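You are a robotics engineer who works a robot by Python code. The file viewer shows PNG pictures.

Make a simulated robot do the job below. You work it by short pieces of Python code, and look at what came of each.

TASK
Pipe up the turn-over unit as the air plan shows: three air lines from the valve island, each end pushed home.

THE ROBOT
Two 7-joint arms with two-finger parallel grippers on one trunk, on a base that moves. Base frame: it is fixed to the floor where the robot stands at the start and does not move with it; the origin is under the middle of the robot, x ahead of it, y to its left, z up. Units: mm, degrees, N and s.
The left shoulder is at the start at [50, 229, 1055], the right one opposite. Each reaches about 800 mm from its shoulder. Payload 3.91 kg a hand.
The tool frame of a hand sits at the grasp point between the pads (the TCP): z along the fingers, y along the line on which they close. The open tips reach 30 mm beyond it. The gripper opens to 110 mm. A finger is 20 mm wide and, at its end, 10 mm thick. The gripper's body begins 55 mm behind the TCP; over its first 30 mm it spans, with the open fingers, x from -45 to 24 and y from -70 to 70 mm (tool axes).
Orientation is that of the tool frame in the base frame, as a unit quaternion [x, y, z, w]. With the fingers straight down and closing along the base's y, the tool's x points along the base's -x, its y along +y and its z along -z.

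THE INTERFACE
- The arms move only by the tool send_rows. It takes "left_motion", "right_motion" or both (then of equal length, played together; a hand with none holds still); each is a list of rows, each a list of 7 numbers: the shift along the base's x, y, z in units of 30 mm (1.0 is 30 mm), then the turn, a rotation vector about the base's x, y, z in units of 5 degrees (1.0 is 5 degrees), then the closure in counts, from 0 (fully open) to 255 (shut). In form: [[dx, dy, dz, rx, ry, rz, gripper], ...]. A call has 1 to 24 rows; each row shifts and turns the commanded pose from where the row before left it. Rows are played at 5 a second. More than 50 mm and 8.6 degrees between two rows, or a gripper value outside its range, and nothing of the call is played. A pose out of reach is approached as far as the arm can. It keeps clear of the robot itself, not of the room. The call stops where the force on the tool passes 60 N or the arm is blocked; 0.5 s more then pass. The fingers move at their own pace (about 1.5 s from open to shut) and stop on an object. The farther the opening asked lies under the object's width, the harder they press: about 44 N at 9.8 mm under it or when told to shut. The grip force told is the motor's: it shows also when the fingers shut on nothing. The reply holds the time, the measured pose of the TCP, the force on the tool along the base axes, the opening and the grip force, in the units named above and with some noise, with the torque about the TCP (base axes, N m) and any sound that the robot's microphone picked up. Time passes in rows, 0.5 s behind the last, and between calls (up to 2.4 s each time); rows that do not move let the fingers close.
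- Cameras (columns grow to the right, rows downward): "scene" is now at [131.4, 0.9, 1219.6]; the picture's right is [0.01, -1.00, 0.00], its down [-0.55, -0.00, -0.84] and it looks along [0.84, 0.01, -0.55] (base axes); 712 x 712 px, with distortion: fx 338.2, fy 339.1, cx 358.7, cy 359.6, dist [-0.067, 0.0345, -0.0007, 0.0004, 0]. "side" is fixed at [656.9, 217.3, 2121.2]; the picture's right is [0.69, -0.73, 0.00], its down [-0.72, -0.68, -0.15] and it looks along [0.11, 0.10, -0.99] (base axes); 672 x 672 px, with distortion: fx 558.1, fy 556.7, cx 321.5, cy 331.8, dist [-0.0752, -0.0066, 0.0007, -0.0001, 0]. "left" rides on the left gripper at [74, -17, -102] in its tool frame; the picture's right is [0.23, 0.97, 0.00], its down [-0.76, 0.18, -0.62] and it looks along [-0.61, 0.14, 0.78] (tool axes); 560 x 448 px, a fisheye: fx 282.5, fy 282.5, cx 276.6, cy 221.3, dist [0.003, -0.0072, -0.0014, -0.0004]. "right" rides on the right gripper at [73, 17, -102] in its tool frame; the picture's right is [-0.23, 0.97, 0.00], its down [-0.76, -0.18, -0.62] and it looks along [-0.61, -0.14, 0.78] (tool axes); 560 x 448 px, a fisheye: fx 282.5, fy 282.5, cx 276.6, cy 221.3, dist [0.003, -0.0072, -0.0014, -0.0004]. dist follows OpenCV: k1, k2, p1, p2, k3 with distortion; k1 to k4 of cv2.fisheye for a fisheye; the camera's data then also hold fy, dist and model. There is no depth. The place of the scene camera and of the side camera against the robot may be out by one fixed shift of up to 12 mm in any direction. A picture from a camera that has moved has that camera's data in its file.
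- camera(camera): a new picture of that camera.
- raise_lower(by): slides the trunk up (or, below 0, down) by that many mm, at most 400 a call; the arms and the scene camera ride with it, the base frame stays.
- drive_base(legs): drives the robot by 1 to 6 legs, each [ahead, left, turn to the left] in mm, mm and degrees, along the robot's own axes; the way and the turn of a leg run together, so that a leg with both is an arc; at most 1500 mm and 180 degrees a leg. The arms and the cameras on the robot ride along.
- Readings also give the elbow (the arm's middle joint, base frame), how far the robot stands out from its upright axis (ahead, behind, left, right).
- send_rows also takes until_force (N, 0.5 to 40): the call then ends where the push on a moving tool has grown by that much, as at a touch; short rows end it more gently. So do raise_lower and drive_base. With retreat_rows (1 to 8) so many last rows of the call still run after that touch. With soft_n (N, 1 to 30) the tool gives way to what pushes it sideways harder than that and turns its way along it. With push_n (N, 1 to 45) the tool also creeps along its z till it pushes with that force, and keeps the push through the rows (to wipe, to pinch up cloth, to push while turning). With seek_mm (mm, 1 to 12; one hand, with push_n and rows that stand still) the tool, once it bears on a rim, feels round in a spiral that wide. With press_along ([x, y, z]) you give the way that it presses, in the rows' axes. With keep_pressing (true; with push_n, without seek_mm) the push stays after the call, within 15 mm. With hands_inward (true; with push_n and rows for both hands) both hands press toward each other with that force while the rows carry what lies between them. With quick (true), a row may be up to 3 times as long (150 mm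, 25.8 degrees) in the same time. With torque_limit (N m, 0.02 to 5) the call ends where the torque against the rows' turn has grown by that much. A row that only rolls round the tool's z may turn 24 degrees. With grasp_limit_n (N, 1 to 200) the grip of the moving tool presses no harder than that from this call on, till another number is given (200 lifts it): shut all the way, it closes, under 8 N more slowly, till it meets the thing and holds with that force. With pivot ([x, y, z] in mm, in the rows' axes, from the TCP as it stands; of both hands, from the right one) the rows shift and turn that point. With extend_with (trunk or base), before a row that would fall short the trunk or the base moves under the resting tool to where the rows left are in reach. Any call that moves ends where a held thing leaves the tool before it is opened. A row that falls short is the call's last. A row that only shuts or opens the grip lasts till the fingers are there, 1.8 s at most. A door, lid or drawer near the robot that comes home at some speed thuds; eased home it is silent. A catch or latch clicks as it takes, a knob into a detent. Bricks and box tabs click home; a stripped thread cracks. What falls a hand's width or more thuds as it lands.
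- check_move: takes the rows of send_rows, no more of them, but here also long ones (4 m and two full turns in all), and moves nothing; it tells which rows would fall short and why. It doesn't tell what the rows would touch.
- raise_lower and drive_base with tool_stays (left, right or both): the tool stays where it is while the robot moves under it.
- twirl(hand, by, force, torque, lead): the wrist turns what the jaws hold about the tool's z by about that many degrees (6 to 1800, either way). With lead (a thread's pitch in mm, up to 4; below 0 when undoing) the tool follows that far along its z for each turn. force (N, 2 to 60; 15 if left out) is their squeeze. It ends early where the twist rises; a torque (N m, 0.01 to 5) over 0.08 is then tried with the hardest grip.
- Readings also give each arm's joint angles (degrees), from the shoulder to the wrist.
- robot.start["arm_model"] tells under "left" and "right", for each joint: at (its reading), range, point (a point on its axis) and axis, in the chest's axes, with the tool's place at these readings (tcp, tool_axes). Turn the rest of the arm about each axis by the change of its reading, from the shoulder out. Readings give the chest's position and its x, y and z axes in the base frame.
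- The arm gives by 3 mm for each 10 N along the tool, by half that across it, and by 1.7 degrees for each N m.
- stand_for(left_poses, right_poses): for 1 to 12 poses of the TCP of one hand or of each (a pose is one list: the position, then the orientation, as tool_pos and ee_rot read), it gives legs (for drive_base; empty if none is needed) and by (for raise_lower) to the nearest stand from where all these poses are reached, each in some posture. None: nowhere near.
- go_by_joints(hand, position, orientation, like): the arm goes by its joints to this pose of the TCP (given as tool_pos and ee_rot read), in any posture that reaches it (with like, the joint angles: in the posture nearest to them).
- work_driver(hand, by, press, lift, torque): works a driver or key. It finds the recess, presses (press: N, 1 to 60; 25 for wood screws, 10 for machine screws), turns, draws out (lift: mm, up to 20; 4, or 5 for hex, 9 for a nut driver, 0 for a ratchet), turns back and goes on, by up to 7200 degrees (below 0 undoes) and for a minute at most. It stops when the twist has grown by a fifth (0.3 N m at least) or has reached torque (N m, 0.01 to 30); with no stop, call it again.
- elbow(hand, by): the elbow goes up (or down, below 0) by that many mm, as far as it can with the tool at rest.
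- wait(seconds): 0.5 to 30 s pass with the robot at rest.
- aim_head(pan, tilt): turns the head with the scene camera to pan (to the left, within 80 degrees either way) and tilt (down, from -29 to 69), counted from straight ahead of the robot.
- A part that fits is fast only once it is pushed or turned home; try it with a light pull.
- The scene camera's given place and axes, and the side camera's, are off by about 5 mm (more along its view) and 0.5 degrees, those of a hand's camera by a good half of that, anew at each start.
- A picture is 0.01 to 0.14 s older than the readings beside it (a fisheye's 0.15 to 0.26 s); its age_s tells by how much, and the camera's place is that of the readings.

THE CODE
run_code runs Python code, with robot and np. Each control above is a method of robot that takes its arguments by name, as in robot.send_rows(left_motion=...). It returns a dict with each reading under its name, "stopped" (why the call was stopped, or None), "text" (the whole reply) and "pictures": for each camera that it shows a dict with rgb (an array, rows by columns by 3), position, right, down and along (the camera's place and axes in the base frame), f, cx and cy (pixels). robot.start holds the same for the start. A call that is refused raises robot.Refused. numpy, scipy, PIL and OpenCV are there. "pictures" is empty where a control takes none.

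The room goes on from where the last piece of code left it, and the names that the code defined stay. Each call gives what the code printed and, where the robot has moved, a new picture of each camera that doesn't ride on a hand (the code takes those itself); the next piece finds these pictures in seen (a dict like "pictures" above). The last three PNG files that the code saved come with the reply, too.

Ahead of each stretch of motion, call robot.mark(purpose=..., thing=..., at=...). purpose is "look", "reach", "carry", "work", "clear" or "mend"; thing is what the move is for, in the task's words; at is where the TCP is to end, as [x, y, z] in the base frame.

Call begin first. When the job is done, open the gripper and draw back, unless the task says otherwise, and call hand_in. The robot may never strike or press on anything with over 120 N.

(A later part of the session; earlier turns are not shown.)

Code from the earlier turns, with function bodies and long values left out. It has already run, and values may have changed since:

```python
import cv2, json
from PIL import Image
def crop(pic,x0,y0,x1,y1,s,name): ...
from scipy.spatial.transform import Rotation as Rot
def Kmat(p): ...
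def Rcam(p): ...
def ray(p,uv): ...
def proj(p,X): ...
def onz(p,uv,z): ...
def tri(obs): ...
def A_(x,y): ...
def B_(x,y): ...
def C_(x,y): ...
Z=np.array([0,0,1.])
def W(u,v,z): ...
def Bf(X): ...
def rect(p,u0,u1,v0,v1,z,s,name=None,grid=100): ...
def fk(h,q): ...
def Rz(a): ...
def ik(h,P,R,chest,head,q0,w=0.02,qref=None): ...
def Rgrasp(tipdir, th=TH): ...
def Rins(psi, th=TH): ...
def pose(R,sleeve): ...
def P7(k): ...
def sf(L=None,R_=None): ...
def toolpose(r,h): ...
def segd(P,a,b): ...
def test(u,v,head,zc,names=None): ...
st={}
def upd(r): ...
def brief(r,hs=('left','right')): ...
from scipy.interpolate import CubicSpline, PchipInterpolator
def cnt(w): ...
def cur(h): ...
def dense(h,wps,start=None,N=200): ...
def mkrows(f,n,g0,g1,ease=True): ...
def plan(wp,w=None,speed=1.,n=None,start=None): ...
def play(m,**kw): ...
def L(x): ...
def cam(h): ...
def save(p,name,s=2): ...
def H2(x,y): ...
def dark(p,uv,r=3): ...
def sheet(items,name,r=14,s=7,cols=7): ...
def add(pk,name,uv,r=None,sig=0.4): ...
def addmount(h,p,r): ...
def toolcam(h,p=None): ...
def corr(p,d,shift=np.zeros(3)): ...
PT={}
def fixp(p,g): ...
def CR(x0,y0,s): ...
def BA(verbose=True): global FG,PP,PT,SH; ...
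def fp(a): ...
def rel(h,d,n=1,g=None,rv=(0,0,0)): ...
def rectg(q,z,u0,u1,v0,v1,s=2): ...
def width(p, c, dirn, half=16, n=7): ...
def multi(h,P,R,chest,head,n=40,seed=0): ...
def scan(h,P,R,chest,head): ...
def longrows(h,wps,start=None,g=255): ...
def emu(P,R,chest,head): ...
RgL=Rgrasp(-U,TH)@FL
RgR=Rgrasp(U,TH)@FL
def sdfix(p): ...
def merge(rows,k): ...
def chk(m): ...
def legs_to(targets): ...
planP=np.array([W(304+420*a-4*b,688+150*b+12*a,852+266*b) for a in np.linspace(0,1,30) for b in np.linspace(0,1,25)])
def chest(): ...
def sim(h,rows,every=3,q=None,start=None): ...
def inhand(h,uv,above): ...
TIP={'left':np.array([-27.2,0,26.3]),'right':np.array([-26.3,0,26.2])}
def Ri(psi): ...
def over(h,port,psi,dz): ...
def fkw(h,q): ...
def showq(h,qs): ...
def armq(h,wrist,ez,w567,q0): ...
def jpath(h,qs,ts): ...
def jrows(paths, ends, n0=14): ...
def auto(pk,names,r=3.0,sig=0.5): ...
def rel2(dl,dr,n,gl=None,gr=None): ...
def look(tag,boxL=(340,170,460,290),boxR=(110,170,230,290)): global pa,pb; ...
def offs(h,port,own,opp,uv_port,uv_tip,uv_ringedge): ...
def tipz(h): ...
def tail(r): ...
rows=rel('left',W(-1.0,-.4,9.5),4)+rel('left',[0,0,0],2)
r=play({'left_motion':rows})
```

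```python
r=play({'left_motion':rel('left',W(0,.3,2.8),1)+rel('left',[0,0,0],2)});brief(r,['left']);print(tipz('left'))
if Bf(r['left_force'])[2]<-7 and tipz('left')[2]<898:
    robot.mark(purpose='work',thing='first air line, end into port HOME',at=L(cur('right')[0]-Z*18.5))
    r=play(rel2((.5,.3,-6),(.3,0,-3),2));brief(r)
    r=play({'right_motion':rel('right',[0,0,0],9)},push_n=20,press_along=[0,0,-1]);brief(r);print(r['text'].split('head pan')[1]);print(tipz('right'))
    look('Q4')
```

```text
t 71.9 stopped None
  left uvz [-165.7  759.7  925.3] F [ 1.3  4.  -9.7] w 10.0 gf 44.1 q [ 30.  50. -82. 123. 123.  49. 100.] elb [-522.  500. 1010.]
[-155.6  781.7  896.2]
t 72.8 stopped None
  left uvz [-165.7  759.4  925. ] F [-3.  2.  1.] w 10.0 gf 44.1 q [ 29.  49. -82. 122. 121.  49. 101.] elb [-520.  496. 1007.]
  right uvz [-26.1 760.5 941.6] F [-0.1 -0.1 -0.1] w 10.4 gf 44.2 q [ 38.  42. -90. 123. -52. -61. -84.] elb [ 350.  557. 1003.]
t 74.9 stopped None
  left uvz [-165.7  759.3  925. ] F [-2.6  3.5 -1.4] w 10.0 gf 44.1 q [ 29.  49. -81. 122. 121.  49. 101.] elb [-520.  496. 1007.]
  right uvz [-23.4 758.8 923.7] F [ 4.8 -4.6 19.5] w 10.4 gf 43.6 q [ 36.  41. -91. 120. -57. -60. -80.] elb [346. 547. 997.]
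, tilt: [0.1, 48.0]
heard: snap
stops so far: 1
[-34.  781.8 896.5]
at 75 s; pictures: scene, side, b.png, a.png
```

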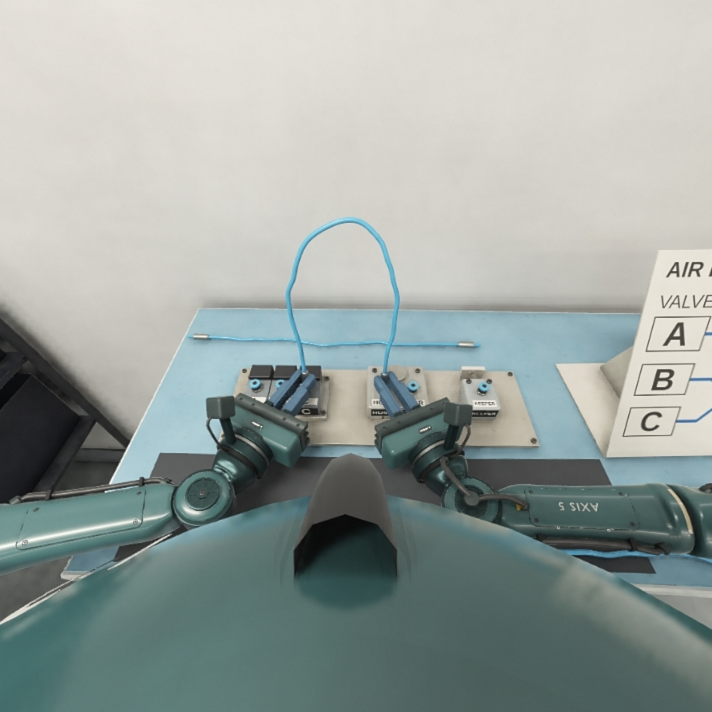

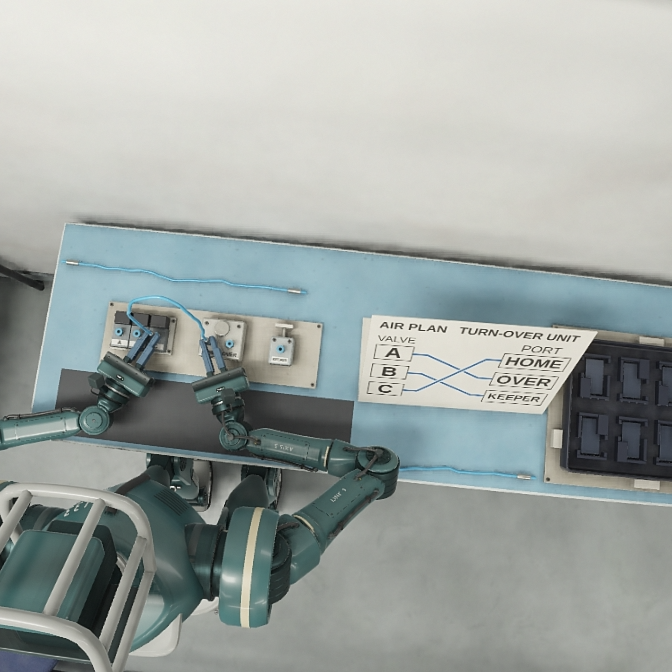

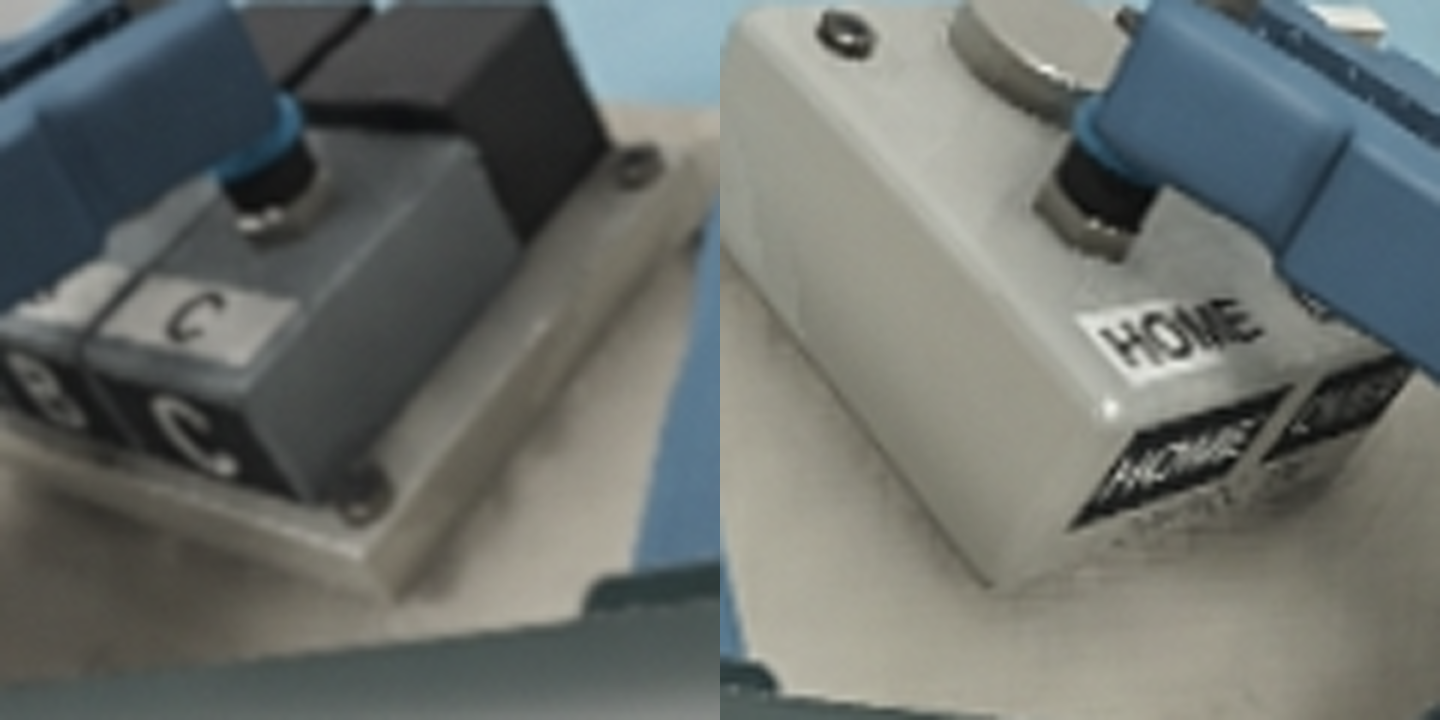

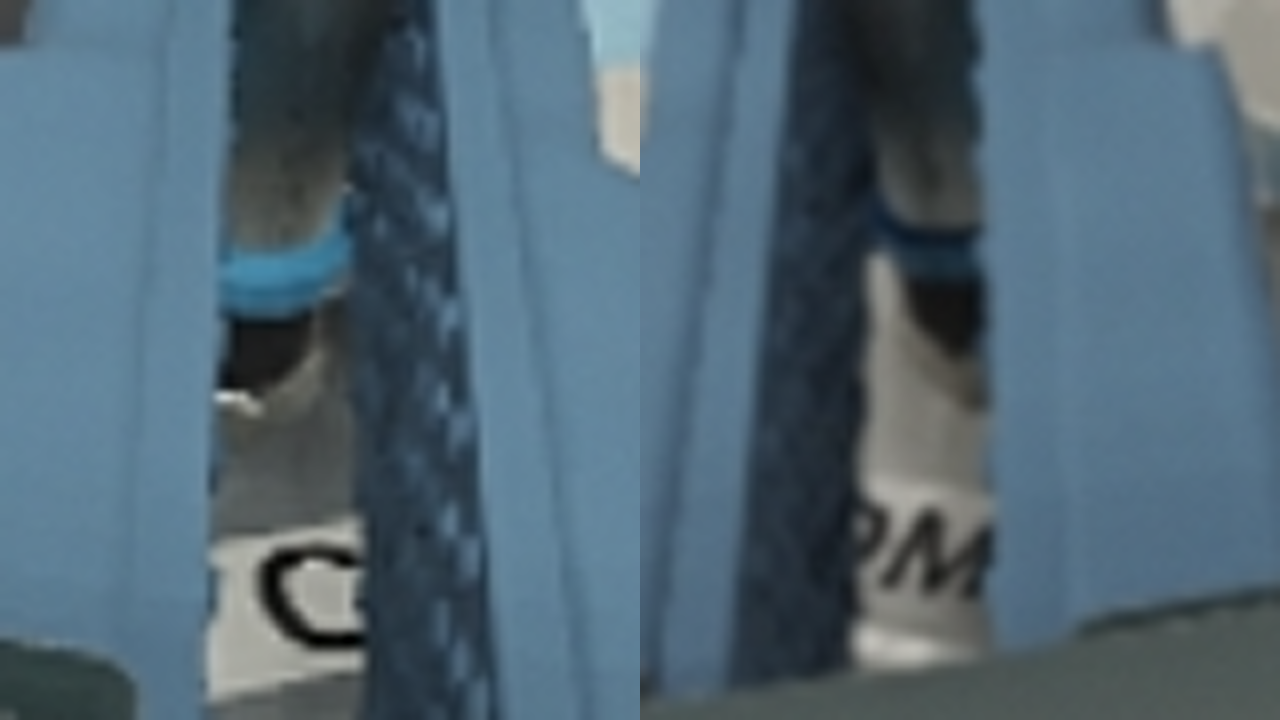

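```python
r=play({'right_motion':rel('right',W(.6,-.6,15.5),5)+rel('right',[0,0,0],2)});brief(r);print(r['text'].split('head pan')[1]);print(tipz('right'))
look('Q5')
```

```text
t 76.4 stopped None
  left uvz [-165.7  759.3  925. ] F [-2.6 -0.1  0.5] w 10.0 gf 43.9 q [ 29.  50. -82. 122. 121.  50. 101.] elb [-520.  496. 1007.]
  right uvz [-25.  760.3 924.1] F [ 3.1  1.1 -8.3] w 10.4 gf 43.8 q [ 37.  42. -91. 121. -54. -60. -82.] elb [ 347.  556. 1001.]
, tilt: [0.1, 48.0]
stops so far: 1
[-35.1 782.4 896.1]
at 76 s; pictures: scene, side, b.png, a.png
```

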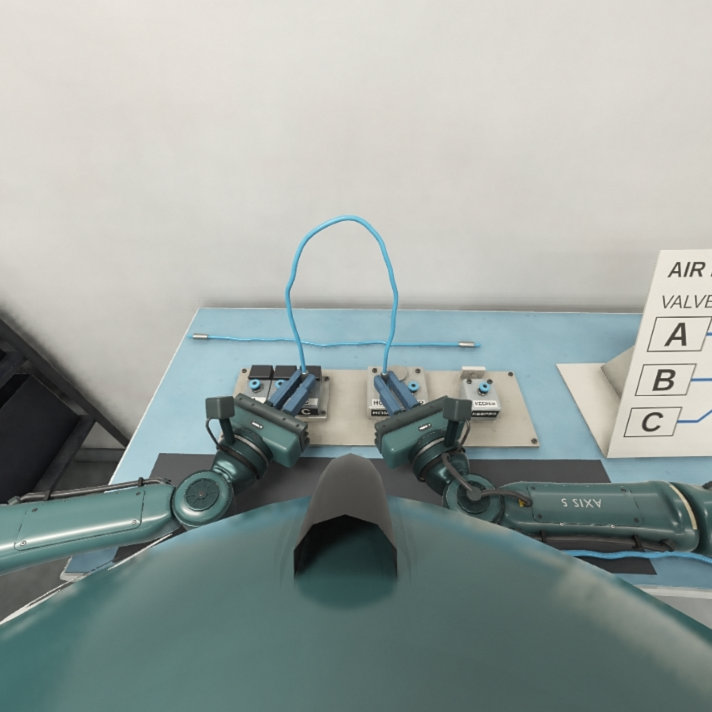

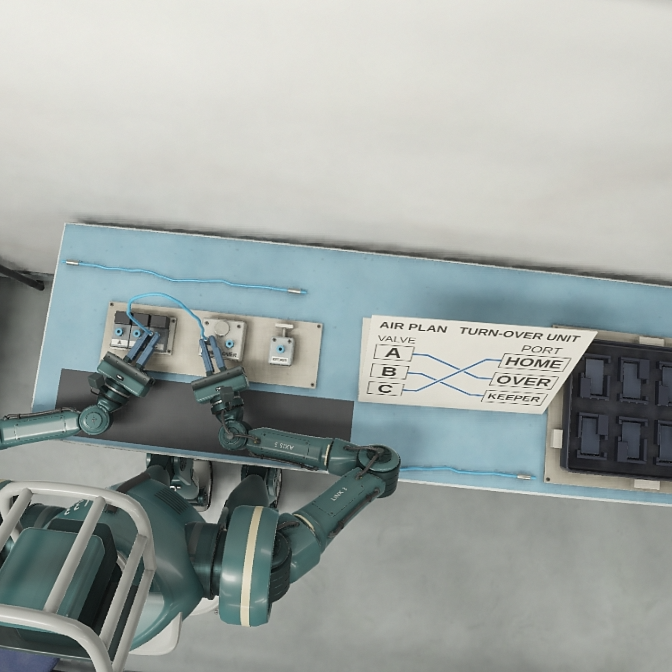

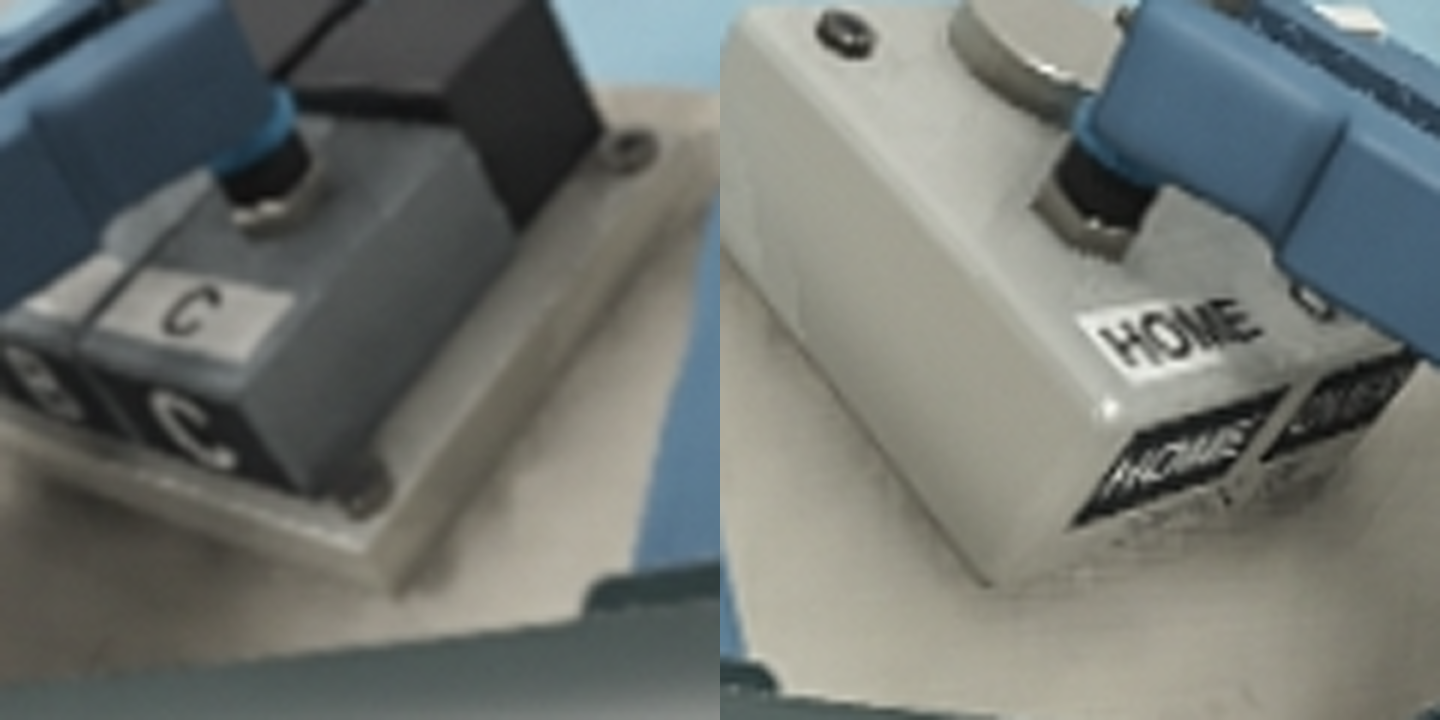

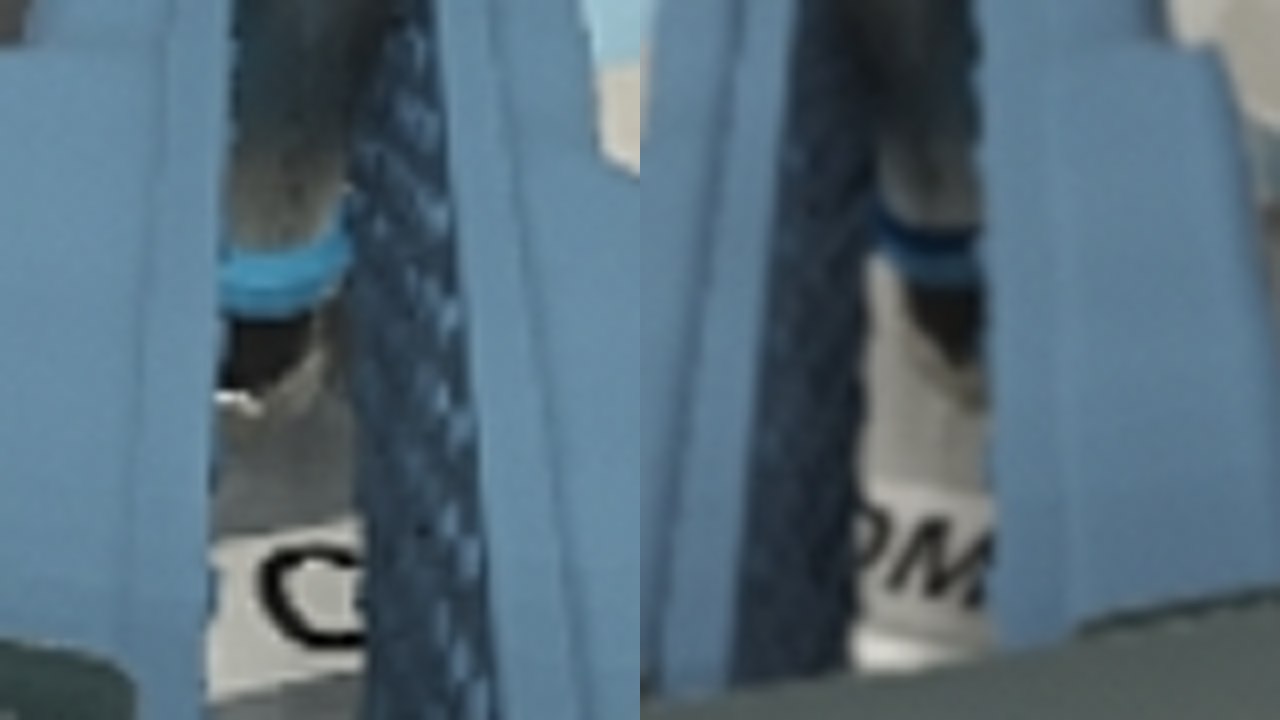

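```python
m=rel2((-.3,0,-6),(.4,0,-10.5),3);m={a:b+rel(a.split('_')[0],[0,0,0],1) for a,b in m.items()}
r=play(m);brief(r);print(r['text'].split('head pan')[1]);look('Q6')
fl,fr=Bf(r['left_force'])[2],Bf(r['right_force'])[2]
r=play(rel2((-.3,0,fl*.56),(.3,0,fr*.56),2));brief(r)
```

```text
t 77.3 stopped None
  left uvz [-165.7  759.   924.4] F [-3.2  1.1  9.4] w 10.0 gf 43.8 q [ 29.  49. -81. 122. 119.  49. 102.] elb [-520.  495. 1004.]
  right uvz [-23.8 759.1 923.9] F [ 3.5 -3.3  9.6] w 10.4 gf 43.6 q [ 36.  41. -90. 120. -56. -60. -80.] elb [348. 551. 996.]
, tilt: [0.1, 48.0]
stops so far: 1
t 78.3 stopped None
  left uvz [-165.9  759.4  924.5] F [-0.7  1.3  0.7] w 10.0 gf 44.2 q [ 29.  50. -81. 122. 121.  49. 101.] elb [-524.  499. 1005.]
  right uvz [-23.8 759.5 924.2] F [ 1.1 -2.6  2. ] w 10.4 gf 44.1 q [ 36.  42. -90. 120. -55. -60. -81.] elb [345. 551. 999.]
at 78 s; pictures: scene, side, b.png, a.png
```

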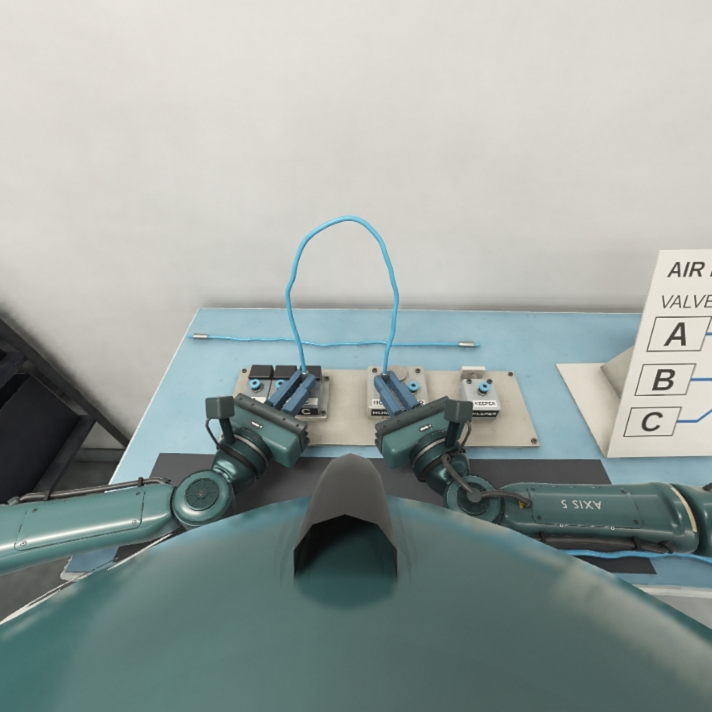

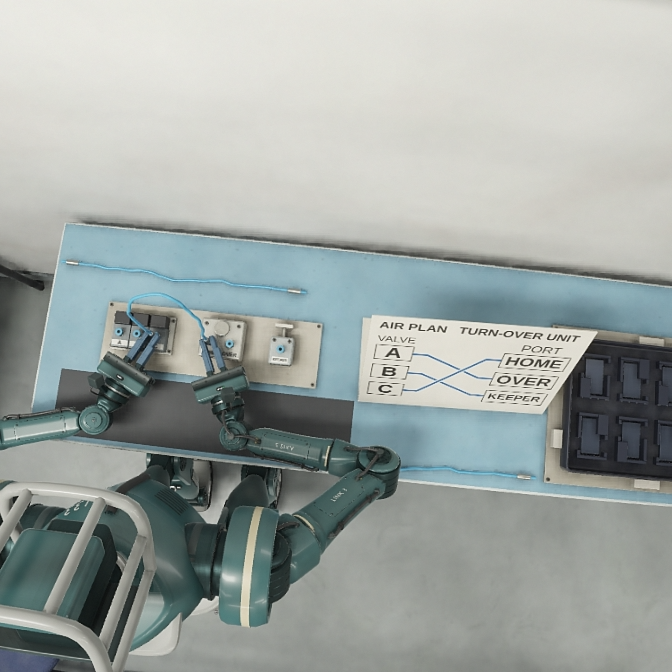

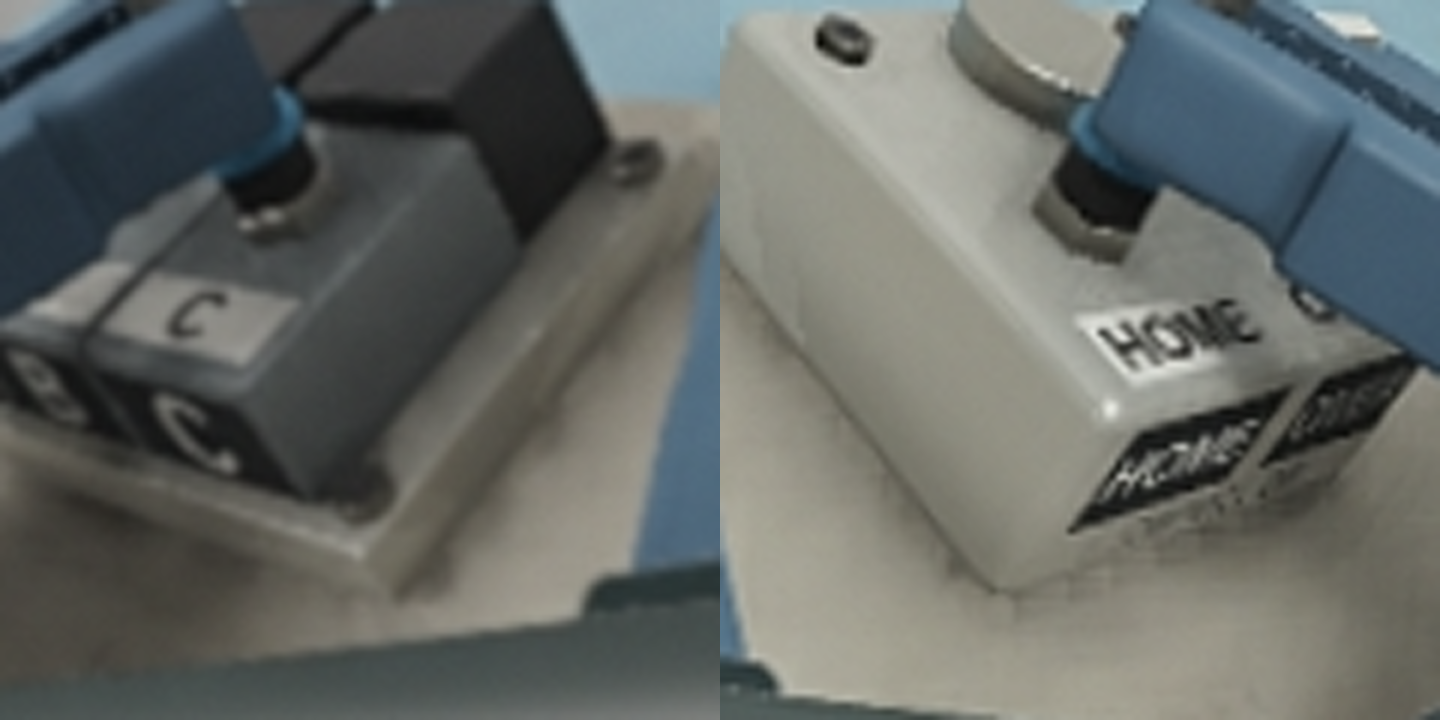

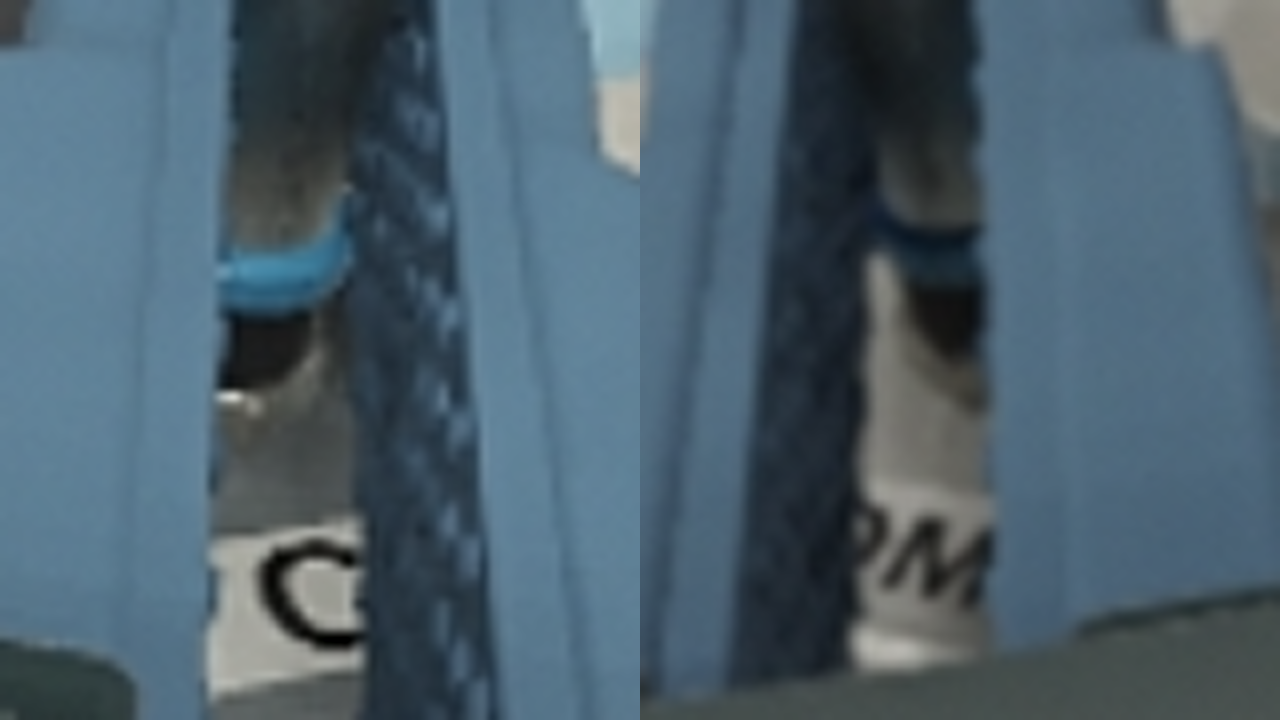

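```python
def back(h,d,up): T,R=cur(h);return T-R[:,2]*d+Z*up,R
robot.mark(purpose='clear',thing='first air line',at=L(back('left',40,20)[0]))
g=cnt(30)
m=plan({h:[back(h,14,3),back(h,40,20)] for h in('left','right')},{'left':g,'right':g},n=3)
m={a:rel(a.split('_')[0],[0,0,0],1,g)+b for a,b in m.items()}
r=play(m);brief(r);print(r['text'].split('head pan')[1])
pa=cam('left');pb=cam('right');addmount('left',pa,st);addmount('right',pb,st)
Image.fromarray(np.hstack([cv2.resize(p['rgb'][40:290,150:430],None,fx=2.5,fy=2.5,interpolation=cv2.INTER_CUBIC) for p in(pa,pb)])).save('a.png')
```

```text
t 80.0 stopped None
  left uvz [-182.6  722.5  946.6] F [-0.6 -0.2  0.5] w 30.5 gf 0.1 q [ 26.  56. -82. 131. 120.  52. 100.] elb [-549.  475. 1025.]
  right uvz [ -5.4 724.4 945.9] F [ 0.6 -0.4  0.3] w 30.4 gf 0.0 q [ 34.  47. -91. 130. -57. -63. -84.] elb [ 370.  529. 1005.]
, tilt: [0.1, 48.0]
stops so far: 1
at 80 s; pictures: scene, side, a.png
```

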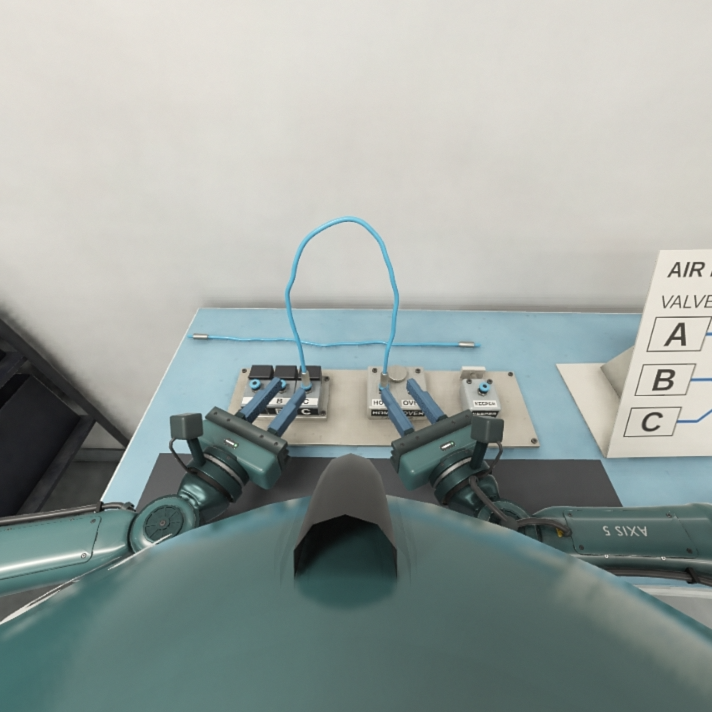

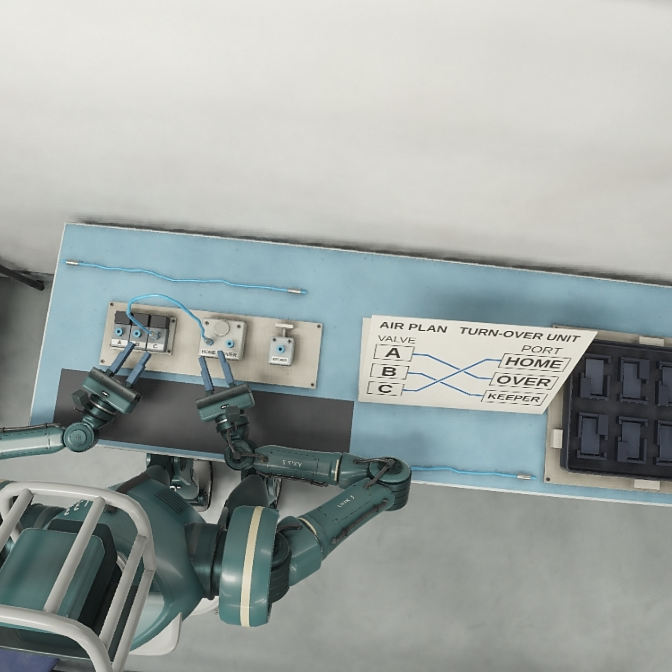

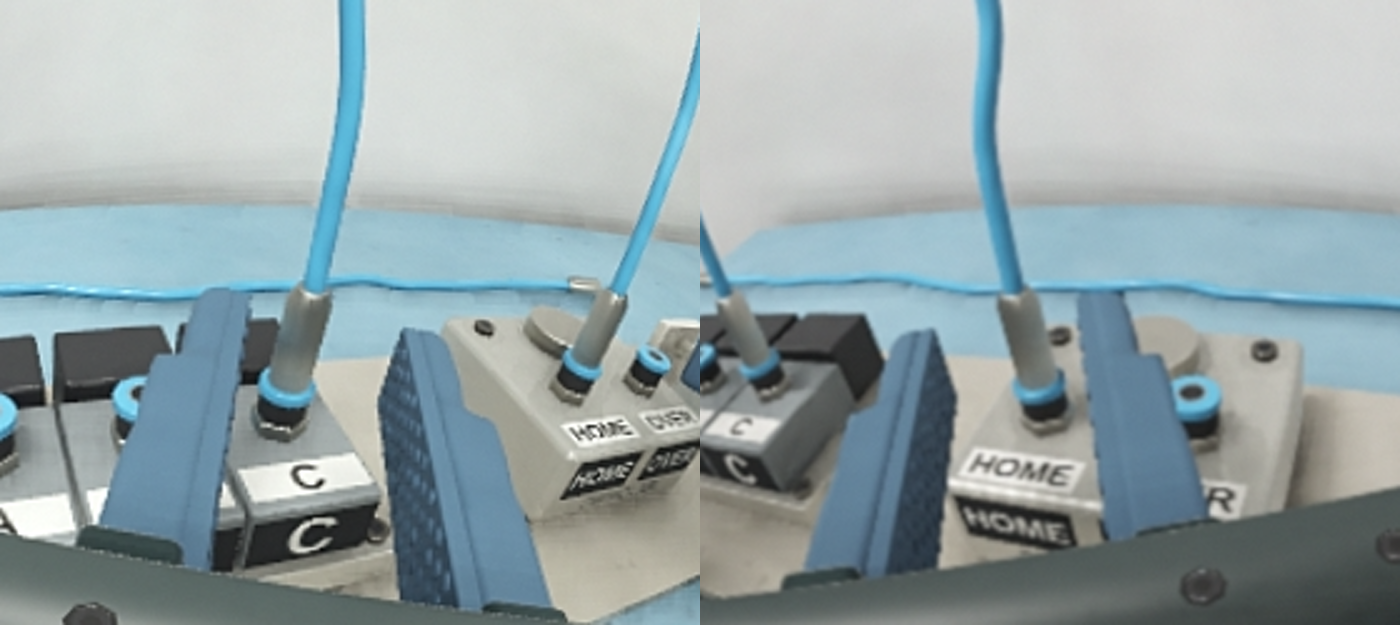

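```python
def poly(pts,n=60):
    pts=np.array(pts,float);s=np.r_[0,np.cumsum(np.linalg.norm(np.diff(pts,axis=0),axis=1))];return PchipInterpolator(s,pts)(np.linspace(0,s[-1],n))
qs_=fixp(seen['scene'],'scene');qd=sdfix(seen['side'])
crop(seen['side'],50,245,330,365,5,'a.png')
X,res=tri([(qs_,(349,218)),(qd,(151,295))]);print('top',Bf(X),res)
top=Bf(X)
arch1=[]
for uv in poly([(303,365),(295,330),(288,295),(293,270),(303,243),(322,226),(349,218),(372,230),(385,255),(396,290),(393,325),(387,360)],40):
    d=ray(qs_,uv);o=qs_['position'];ts=np.linspace(250,700,300);P=Bf(o+ts[:,None]*d)
    vv=781.5+(top[1]-781.5)*np.clip((P[:,2]-935)/(top[2]-935),0,1.2)**1.5
    i=np.argmin(abs(P[:,1]-vv));arch1.append(o+ts[i]*d)
arch1=np.array(arch1);print(Bf(arch1)[::4].round(0).tolist())
cS=CR(50,245,5)
q=fp('sd')
print('L1a',Bf(onz(q,A_(105,168),855.5)),Bf(onz(q,A_(155,174),855.5)),'L1b',Bf(onz(q,A_(1043,287),855.5)),Bf(onz(q,A_(992,282),855.5)),Bf(PT['t1']))
```

```text
top [ -87.5  824.2 1155.5] [4.7 4.7]
[[-154.0, 783.0, 952.0], [-158.0, 790.0, 1013.0], [-161.0, 800.0, 1063.0], [-148.0, 811.0, 1106.0], [-125.0, 820.0, 1139.0], [-88.0, 823.0, 1154.0], [-54.0, 819.0, 1139.0], [-36.0, 810.0, 1103.0], [-25.0, 800.0, 1060.0], [-27.0, 790.0, 1008.0]]
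L1a [-410.1  940.3  855.5] [-379.   939.5  855.5] L1b [151.8 924.  855.5] [122.1 923.9 855.5] [165.5 924.9 857. ]
at 80 s; pictures: a.png
```

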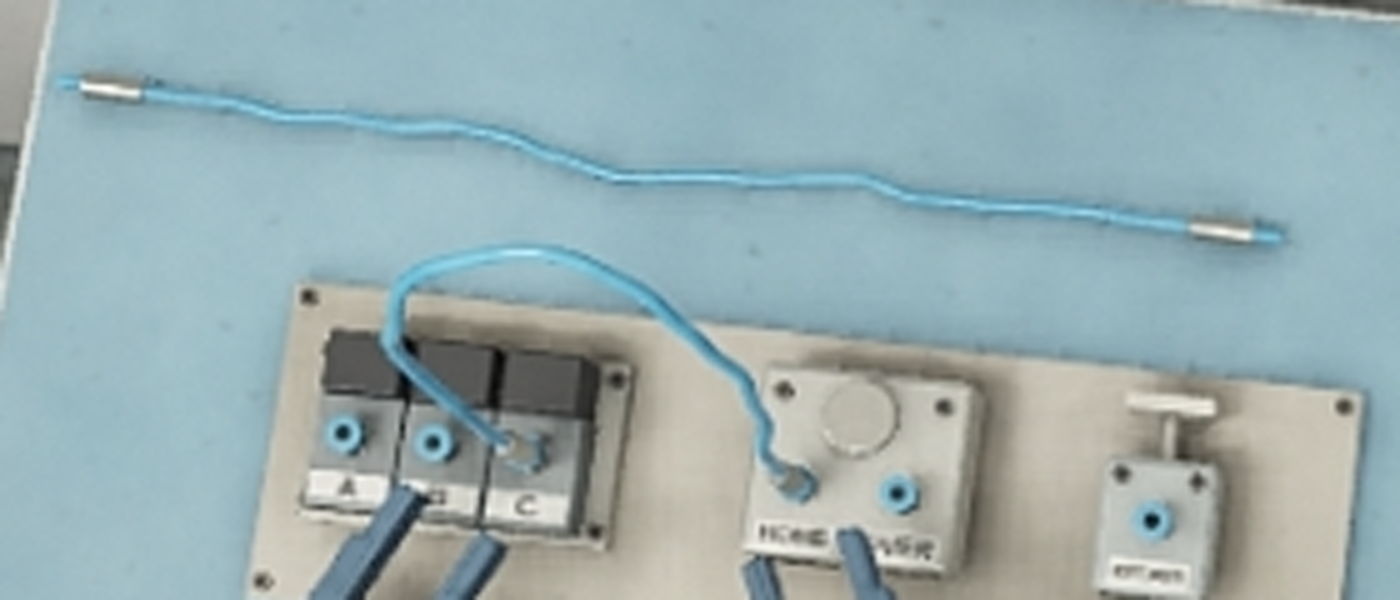

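```python
def handpts(h):
    sg=-1 if h=='left' else 1;P=[]
    for z in(30,15,0,-20,-45): P+=[(x,y,z) for x in(-10,10) for y in(-28,28)]
    for z in(-55,-75,-95): P+=[(x,y,z) for x in(-24,24) for y in np.linspace(-72,72,7)]
    P+=[(-45,y,z) for y in(-20,20) for z in(-65,-100)]
    P+=[(80+a,sg*19+b,-109+c) for a in(-18,18) for b in(-16,16) for c in(-18,18)]
    P+=[(38*np.cos(a),38*np.sin(a),z) for a in np.linspace(0,6.28,9)[:-1] for z in(-120,-150,-190,-220)]
    return np.array(P,float)
HP={h:handpts(h) for h in('left','right')}
def box(u0,u1,v0,v1,z): return np.array([W(u,v,z) for u in np.arange(u0,u1+1,8) for v in np.arange(v0,v1+1,8)])
UN=np.vstack([box(-257,-133,750,800,895),box(-257,-133,800,830,905),box(-56,36,750,835,895),box(100,150,750,850,895),np.array([PT[k] for k in('A','B','C','HOME','OVER','KEEPER')])])
from scipy.spatial import cKDTree
TP=cKDTree(planP);TU=cKDTree(UN)
def clear(m,arches,every=2):
    TA=cKDTree(np.vstack(arches));po={a.split('_')[0]:cur(a.split('_')[0]) for a in m};n=len(next(iter(m.values())))
    for i in range(n):
        s='%2d'%i;pts={}
        for h in po:
            P,R=po[h];a=np.array(m[h+'_motion'][i]);P=P+a[:3]*30;R=Rot.from_rotvec(np.radians(a[3:6]*5)).as_matrix()@R;po[h]=(P,R)
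            X=P+HP[h]@R.T;pts[h]=X
            s+=' | %s tip %s arch %3d plan %3d unit %3d low %d'%(h[0],Bf(P+R@TIP[h]).round(0),TA.query(X)[0].min(),TP.query(X)[0].min(),TU.query(X)[0].min(),X[:,2].min())
        if len(pts)==2: s+=' | hands %d span %d'%(cKDTree(pts['left']).query(pts['right'])[0].min(),np.linalg.norm(po['left'][0]-po['right'][0]))
        if i%every==every-1 or i==n-1: print(s)
qL0=np.array(st['left_joint angles']);qR0=np.array(st['right_joint angles'])
yawL=np.degrees(np.arctan2(0.8,31))
ends={'left':(W(-396,940,915),RgL),'right':(W(137.7,924.3,915),RgR)}
qL1,e,_=ik('left',*ends['left'],*chest(),np.array([70,35,-78,56,72,-84,113.]),w=0.05);print(e,qL1)
qR1,e,_=ik('right',*ends['right'],*chest(),np.array([80,25,-92,60,-92,80,-60.]),w=0.05);print(e,qR1)
qLb=armq('left',W(-430,640,1040),1065,[108,0,105],qL0);qRb=armq('right',W(235,640,1040),1065,[-68,0,-78],qR0)
qLa=armq('left',W(-405,850,1125),1140,[82,-62,112],qL1);qRa=armq('right',W(175,840,1125),1150,[-88,62,-62],qR1)
fL,gL=jpath('left',[qL0,qLb,qLa,qL1],[0,.36,.78,1]);fR,gR=jpath('right',[qR0,qRb,qRa,qR1],[0,.38,.78,1])
m=jrows({'left':gL,'right':gR},ends)
showq('left',fL(np.linspace(0,1,9)));showq('right',fR(np.linspace(0,1,9)))
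clear(m,[arch1]);chk(m)
```

```text
0.009077366194696363 [ 74.7  34.1 -77.1  54.3  74.5 -86.9 108.4]
0.016371489385068567 [ 82.4  30.2 -94.3  66.6 -95.3  81.8 -51.8]
[ 26.  56. -82. 131. 120.  52. 100.] tip [-172.  745.  918.] dir [  -1.   -0. -100.] elb [-546.  475. 1026.] wr [-263.  551.  958.] plan 592
[  2.  61. -41. 130. 117.  34. 101.] tip [-260.  802.  977.] dir [ -6.  15. -99.] elb [-565.  410. 1037.] wr [-335.  597.  989.] plan 655
[ -9.  65. -16. 128. 112.  16. 103.] tip [-314.  827. 1022.] dir [-23.  26. -94.] elb [-577.  385. 1058.] wr [-401.  627. 1028.] plan 717
[-12.  66.  -8. 124. 107.  -2. 105.] tip [-320.  824.  998.] dir [-37.  23. -90.] elb [-580.  381. 1065.] wr [-432.  641. 1039.] plan 736
[  9.  64. -26. 116. 100. -21. 108.] tip [-285.  833.  949.] dir [-50.  22. -84.] elb [-574.  430. 1057.] wr [-423.  689. 1038.] plan 731
[ 45.  60. -56. 104.  91. -40. 110.] tip [-280.  875.  922.] dir [-72.  28. -63.] elb [-562.  517. 1085.] wr [-399.  769. 1072.] plan 701
[ 71.  55. -76.  89.  83. -58. 112.] tip [-357.  927.  927.] dir [-93.  23. -30.] elb [-544.  574. 1137.] wr [-401.  838. 1121.] plan 701
[ 74.  47. -77.  73.  78. -73. 111.] tip [-416.  941.  911.] dir [-99.   8. -12.] elb [-515.  608. 1138.] wr [-408.  889. 1122.] plan 710
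[ 75.  34. -77.  54.  74. -87. 108.] tip [-425.  940.  890.] dir [-100.   -0.    0.] elb [-461.  650. 1130.] wr [-386.  940. 1105.] plan 694
[ 34.  47. -91. 130. -57. -63. -84.] tip [-17. 746. 919.] dir [  -0.   -1. -100.] elb [ 369.  531. 1008.] wr [ 73. 552. 957.] plan 202
[ 12.  57. -55. 130. -60. -42. -83.] tip [ 72. 802. 961.] dir [  2.  11. -99.] elb [ 410.  454. 1021.] wr [151. 600. 978.] plan 196
[  1.  64. -32. 130. -63. -21. -81.] tip [ 108.  819. 1009.] dir [ 16.  24. -96.] elb [ 433.  426. 1052.] wr [ 214.  629. 1017.] plan 159
[ -1.  67. -24. 130. -68.  -1. -78.] tip [  88.  797. 1007.] dir [ 25.  28. -93.] elb [ 440.  421. 1065.] wr [ 235.  640. 1040.] plan 150
[ 15.  64. -35. 125. -74.  20. -74.] tip [ 49. 780. 973.] dir [ 34.  29. -89.] elb [ 432.  459. 1060.] wr [ 224.  675. 1048.] plan 132
[ 49.  58. -61. 112. -80.  41. -69.] tip [ 39. 817. 946.] dir [ 56.  37. -75.] elb [ 411.  546. 1087.] wr [ 196.  755. 1083.] plan 110
[ 75.  51. -83.  97. -87.  58. -63.] tip [ 95. 876. 929.] dir [ 83.  33. -45.] elb [ 383.  610. 1144.] wr [ 177.  828. 1125.] plan 95
[ 81.  42. -91.  83. -91.  72. -58.] tip [148. 899. 897.] dir [ 96.  17. -22.] elb [ 348.  645. 1156.] wr [ 162.  877. 1113.] plan 83
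[ 82.  30. -94.  67. -95.  82. -52.] tip [165. 924. 890.] dir [100.   0.   0.] elb [ 293.  679. 1158.] wr [ 128.  924. 1105.] plan 96
 1 | l tip [-204.  769.  939.] arch  31 plan 475 unit  47 low 921 | r tip [ 18. 771. 930.] arch  28 plan 177 unit  47 low 913 | hands 149 span 241
 3 | l tip [-258.  800.  975.] arch  69 plan 523 unit  69 low 946 | r tip [ 71. 801. 959.] arch  70 plan 123 unit  49 low 934 | hands 248 span 344
 5 | l tip [-297.  819. 1008.] arch 103 plan 560 unit  96 low 972 | r tip [102. 817. 991.] arch  98 plan  87 unit  69 low 959 | hands 321 span 413
 7 | l tip [-319.  828. 1023.] arch 121 plan 583 unit 109 low 990 | r tip [ 108.  819. 1013.] arch 102 plan  74 unit  89 low 980 | hands 359 span 440
 9 | l tip [-323.  827. 1010.] arch 125 plan 586 unit 107 low 984 | r tip [  96.  806. 1013.] arch  91 plan  80 unit  95 low 988 | hands 351 span 433
11 | l tip [-309.  822.  976.] arch 115 plan 574 unit  76 low 959 | r tip [ 73. 783. 992.] arch  78 plan  99 unit  88 low 975 | hands 319 span 399
13 | l tip [-285.  832.  949.] arch  97 plan 553 unit  44 low 942 | r tip [ 49. 781. 973.] arch  64 plan  94 unit  73 low 964 | hands 279 span 355
15 | l tip [-272.  855.  929.] arch  94 plan 545 unit  21 low 925 | r tip [ 36. 797. 955.] arch  48 plan  75 unit  48 low 954 | hands 258 span 323
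17 | l tip [-291.  887.  921.] arch  98 plan 560 unit  36 low 913 | r tip [ 46. 830. 941.] arch  55 plan  72 unit  40 low 937 | hands 279 span 338
19 | l tip [-341.  920.  925.] arch 118 plan 570 unit  82 low 914 | r tip [ 83. 867. 932.] arch  72 plan  75 unit  42 low 927 | hands 309 span 404
21 | l tip [-390.  934.  921.] arch 153 plan 596 unit 126 low 911 | r tip [122. 887. 914.] arch  83 plan  85 unit  17 low 908 | hands 333 span 477
23 | l tip [-417.  941.  910.] arch 175 plan 610 unit 141 low 901 | r tip [150. 900. 896.] arch 105 plan 106 unit  20 low 891 | hands 345 span 522
25 | l tip [-426.  943.  898.] arch 189 plan 609 unit 141 low 891 | r tip [164. 915. 890.] arch 127 plan 137 unit  38 low 885 | hands 339 span 537
27 | l tip [-425.  940.  890.] arch 194 plan 606 unit 136 low 884 | r tip [165. 924. 890.] arch 141 plan 157 unit  50 low 884 | hands 325 span 533
28 rows: every row is in reach
at 80 s; pictures: scene, side
```

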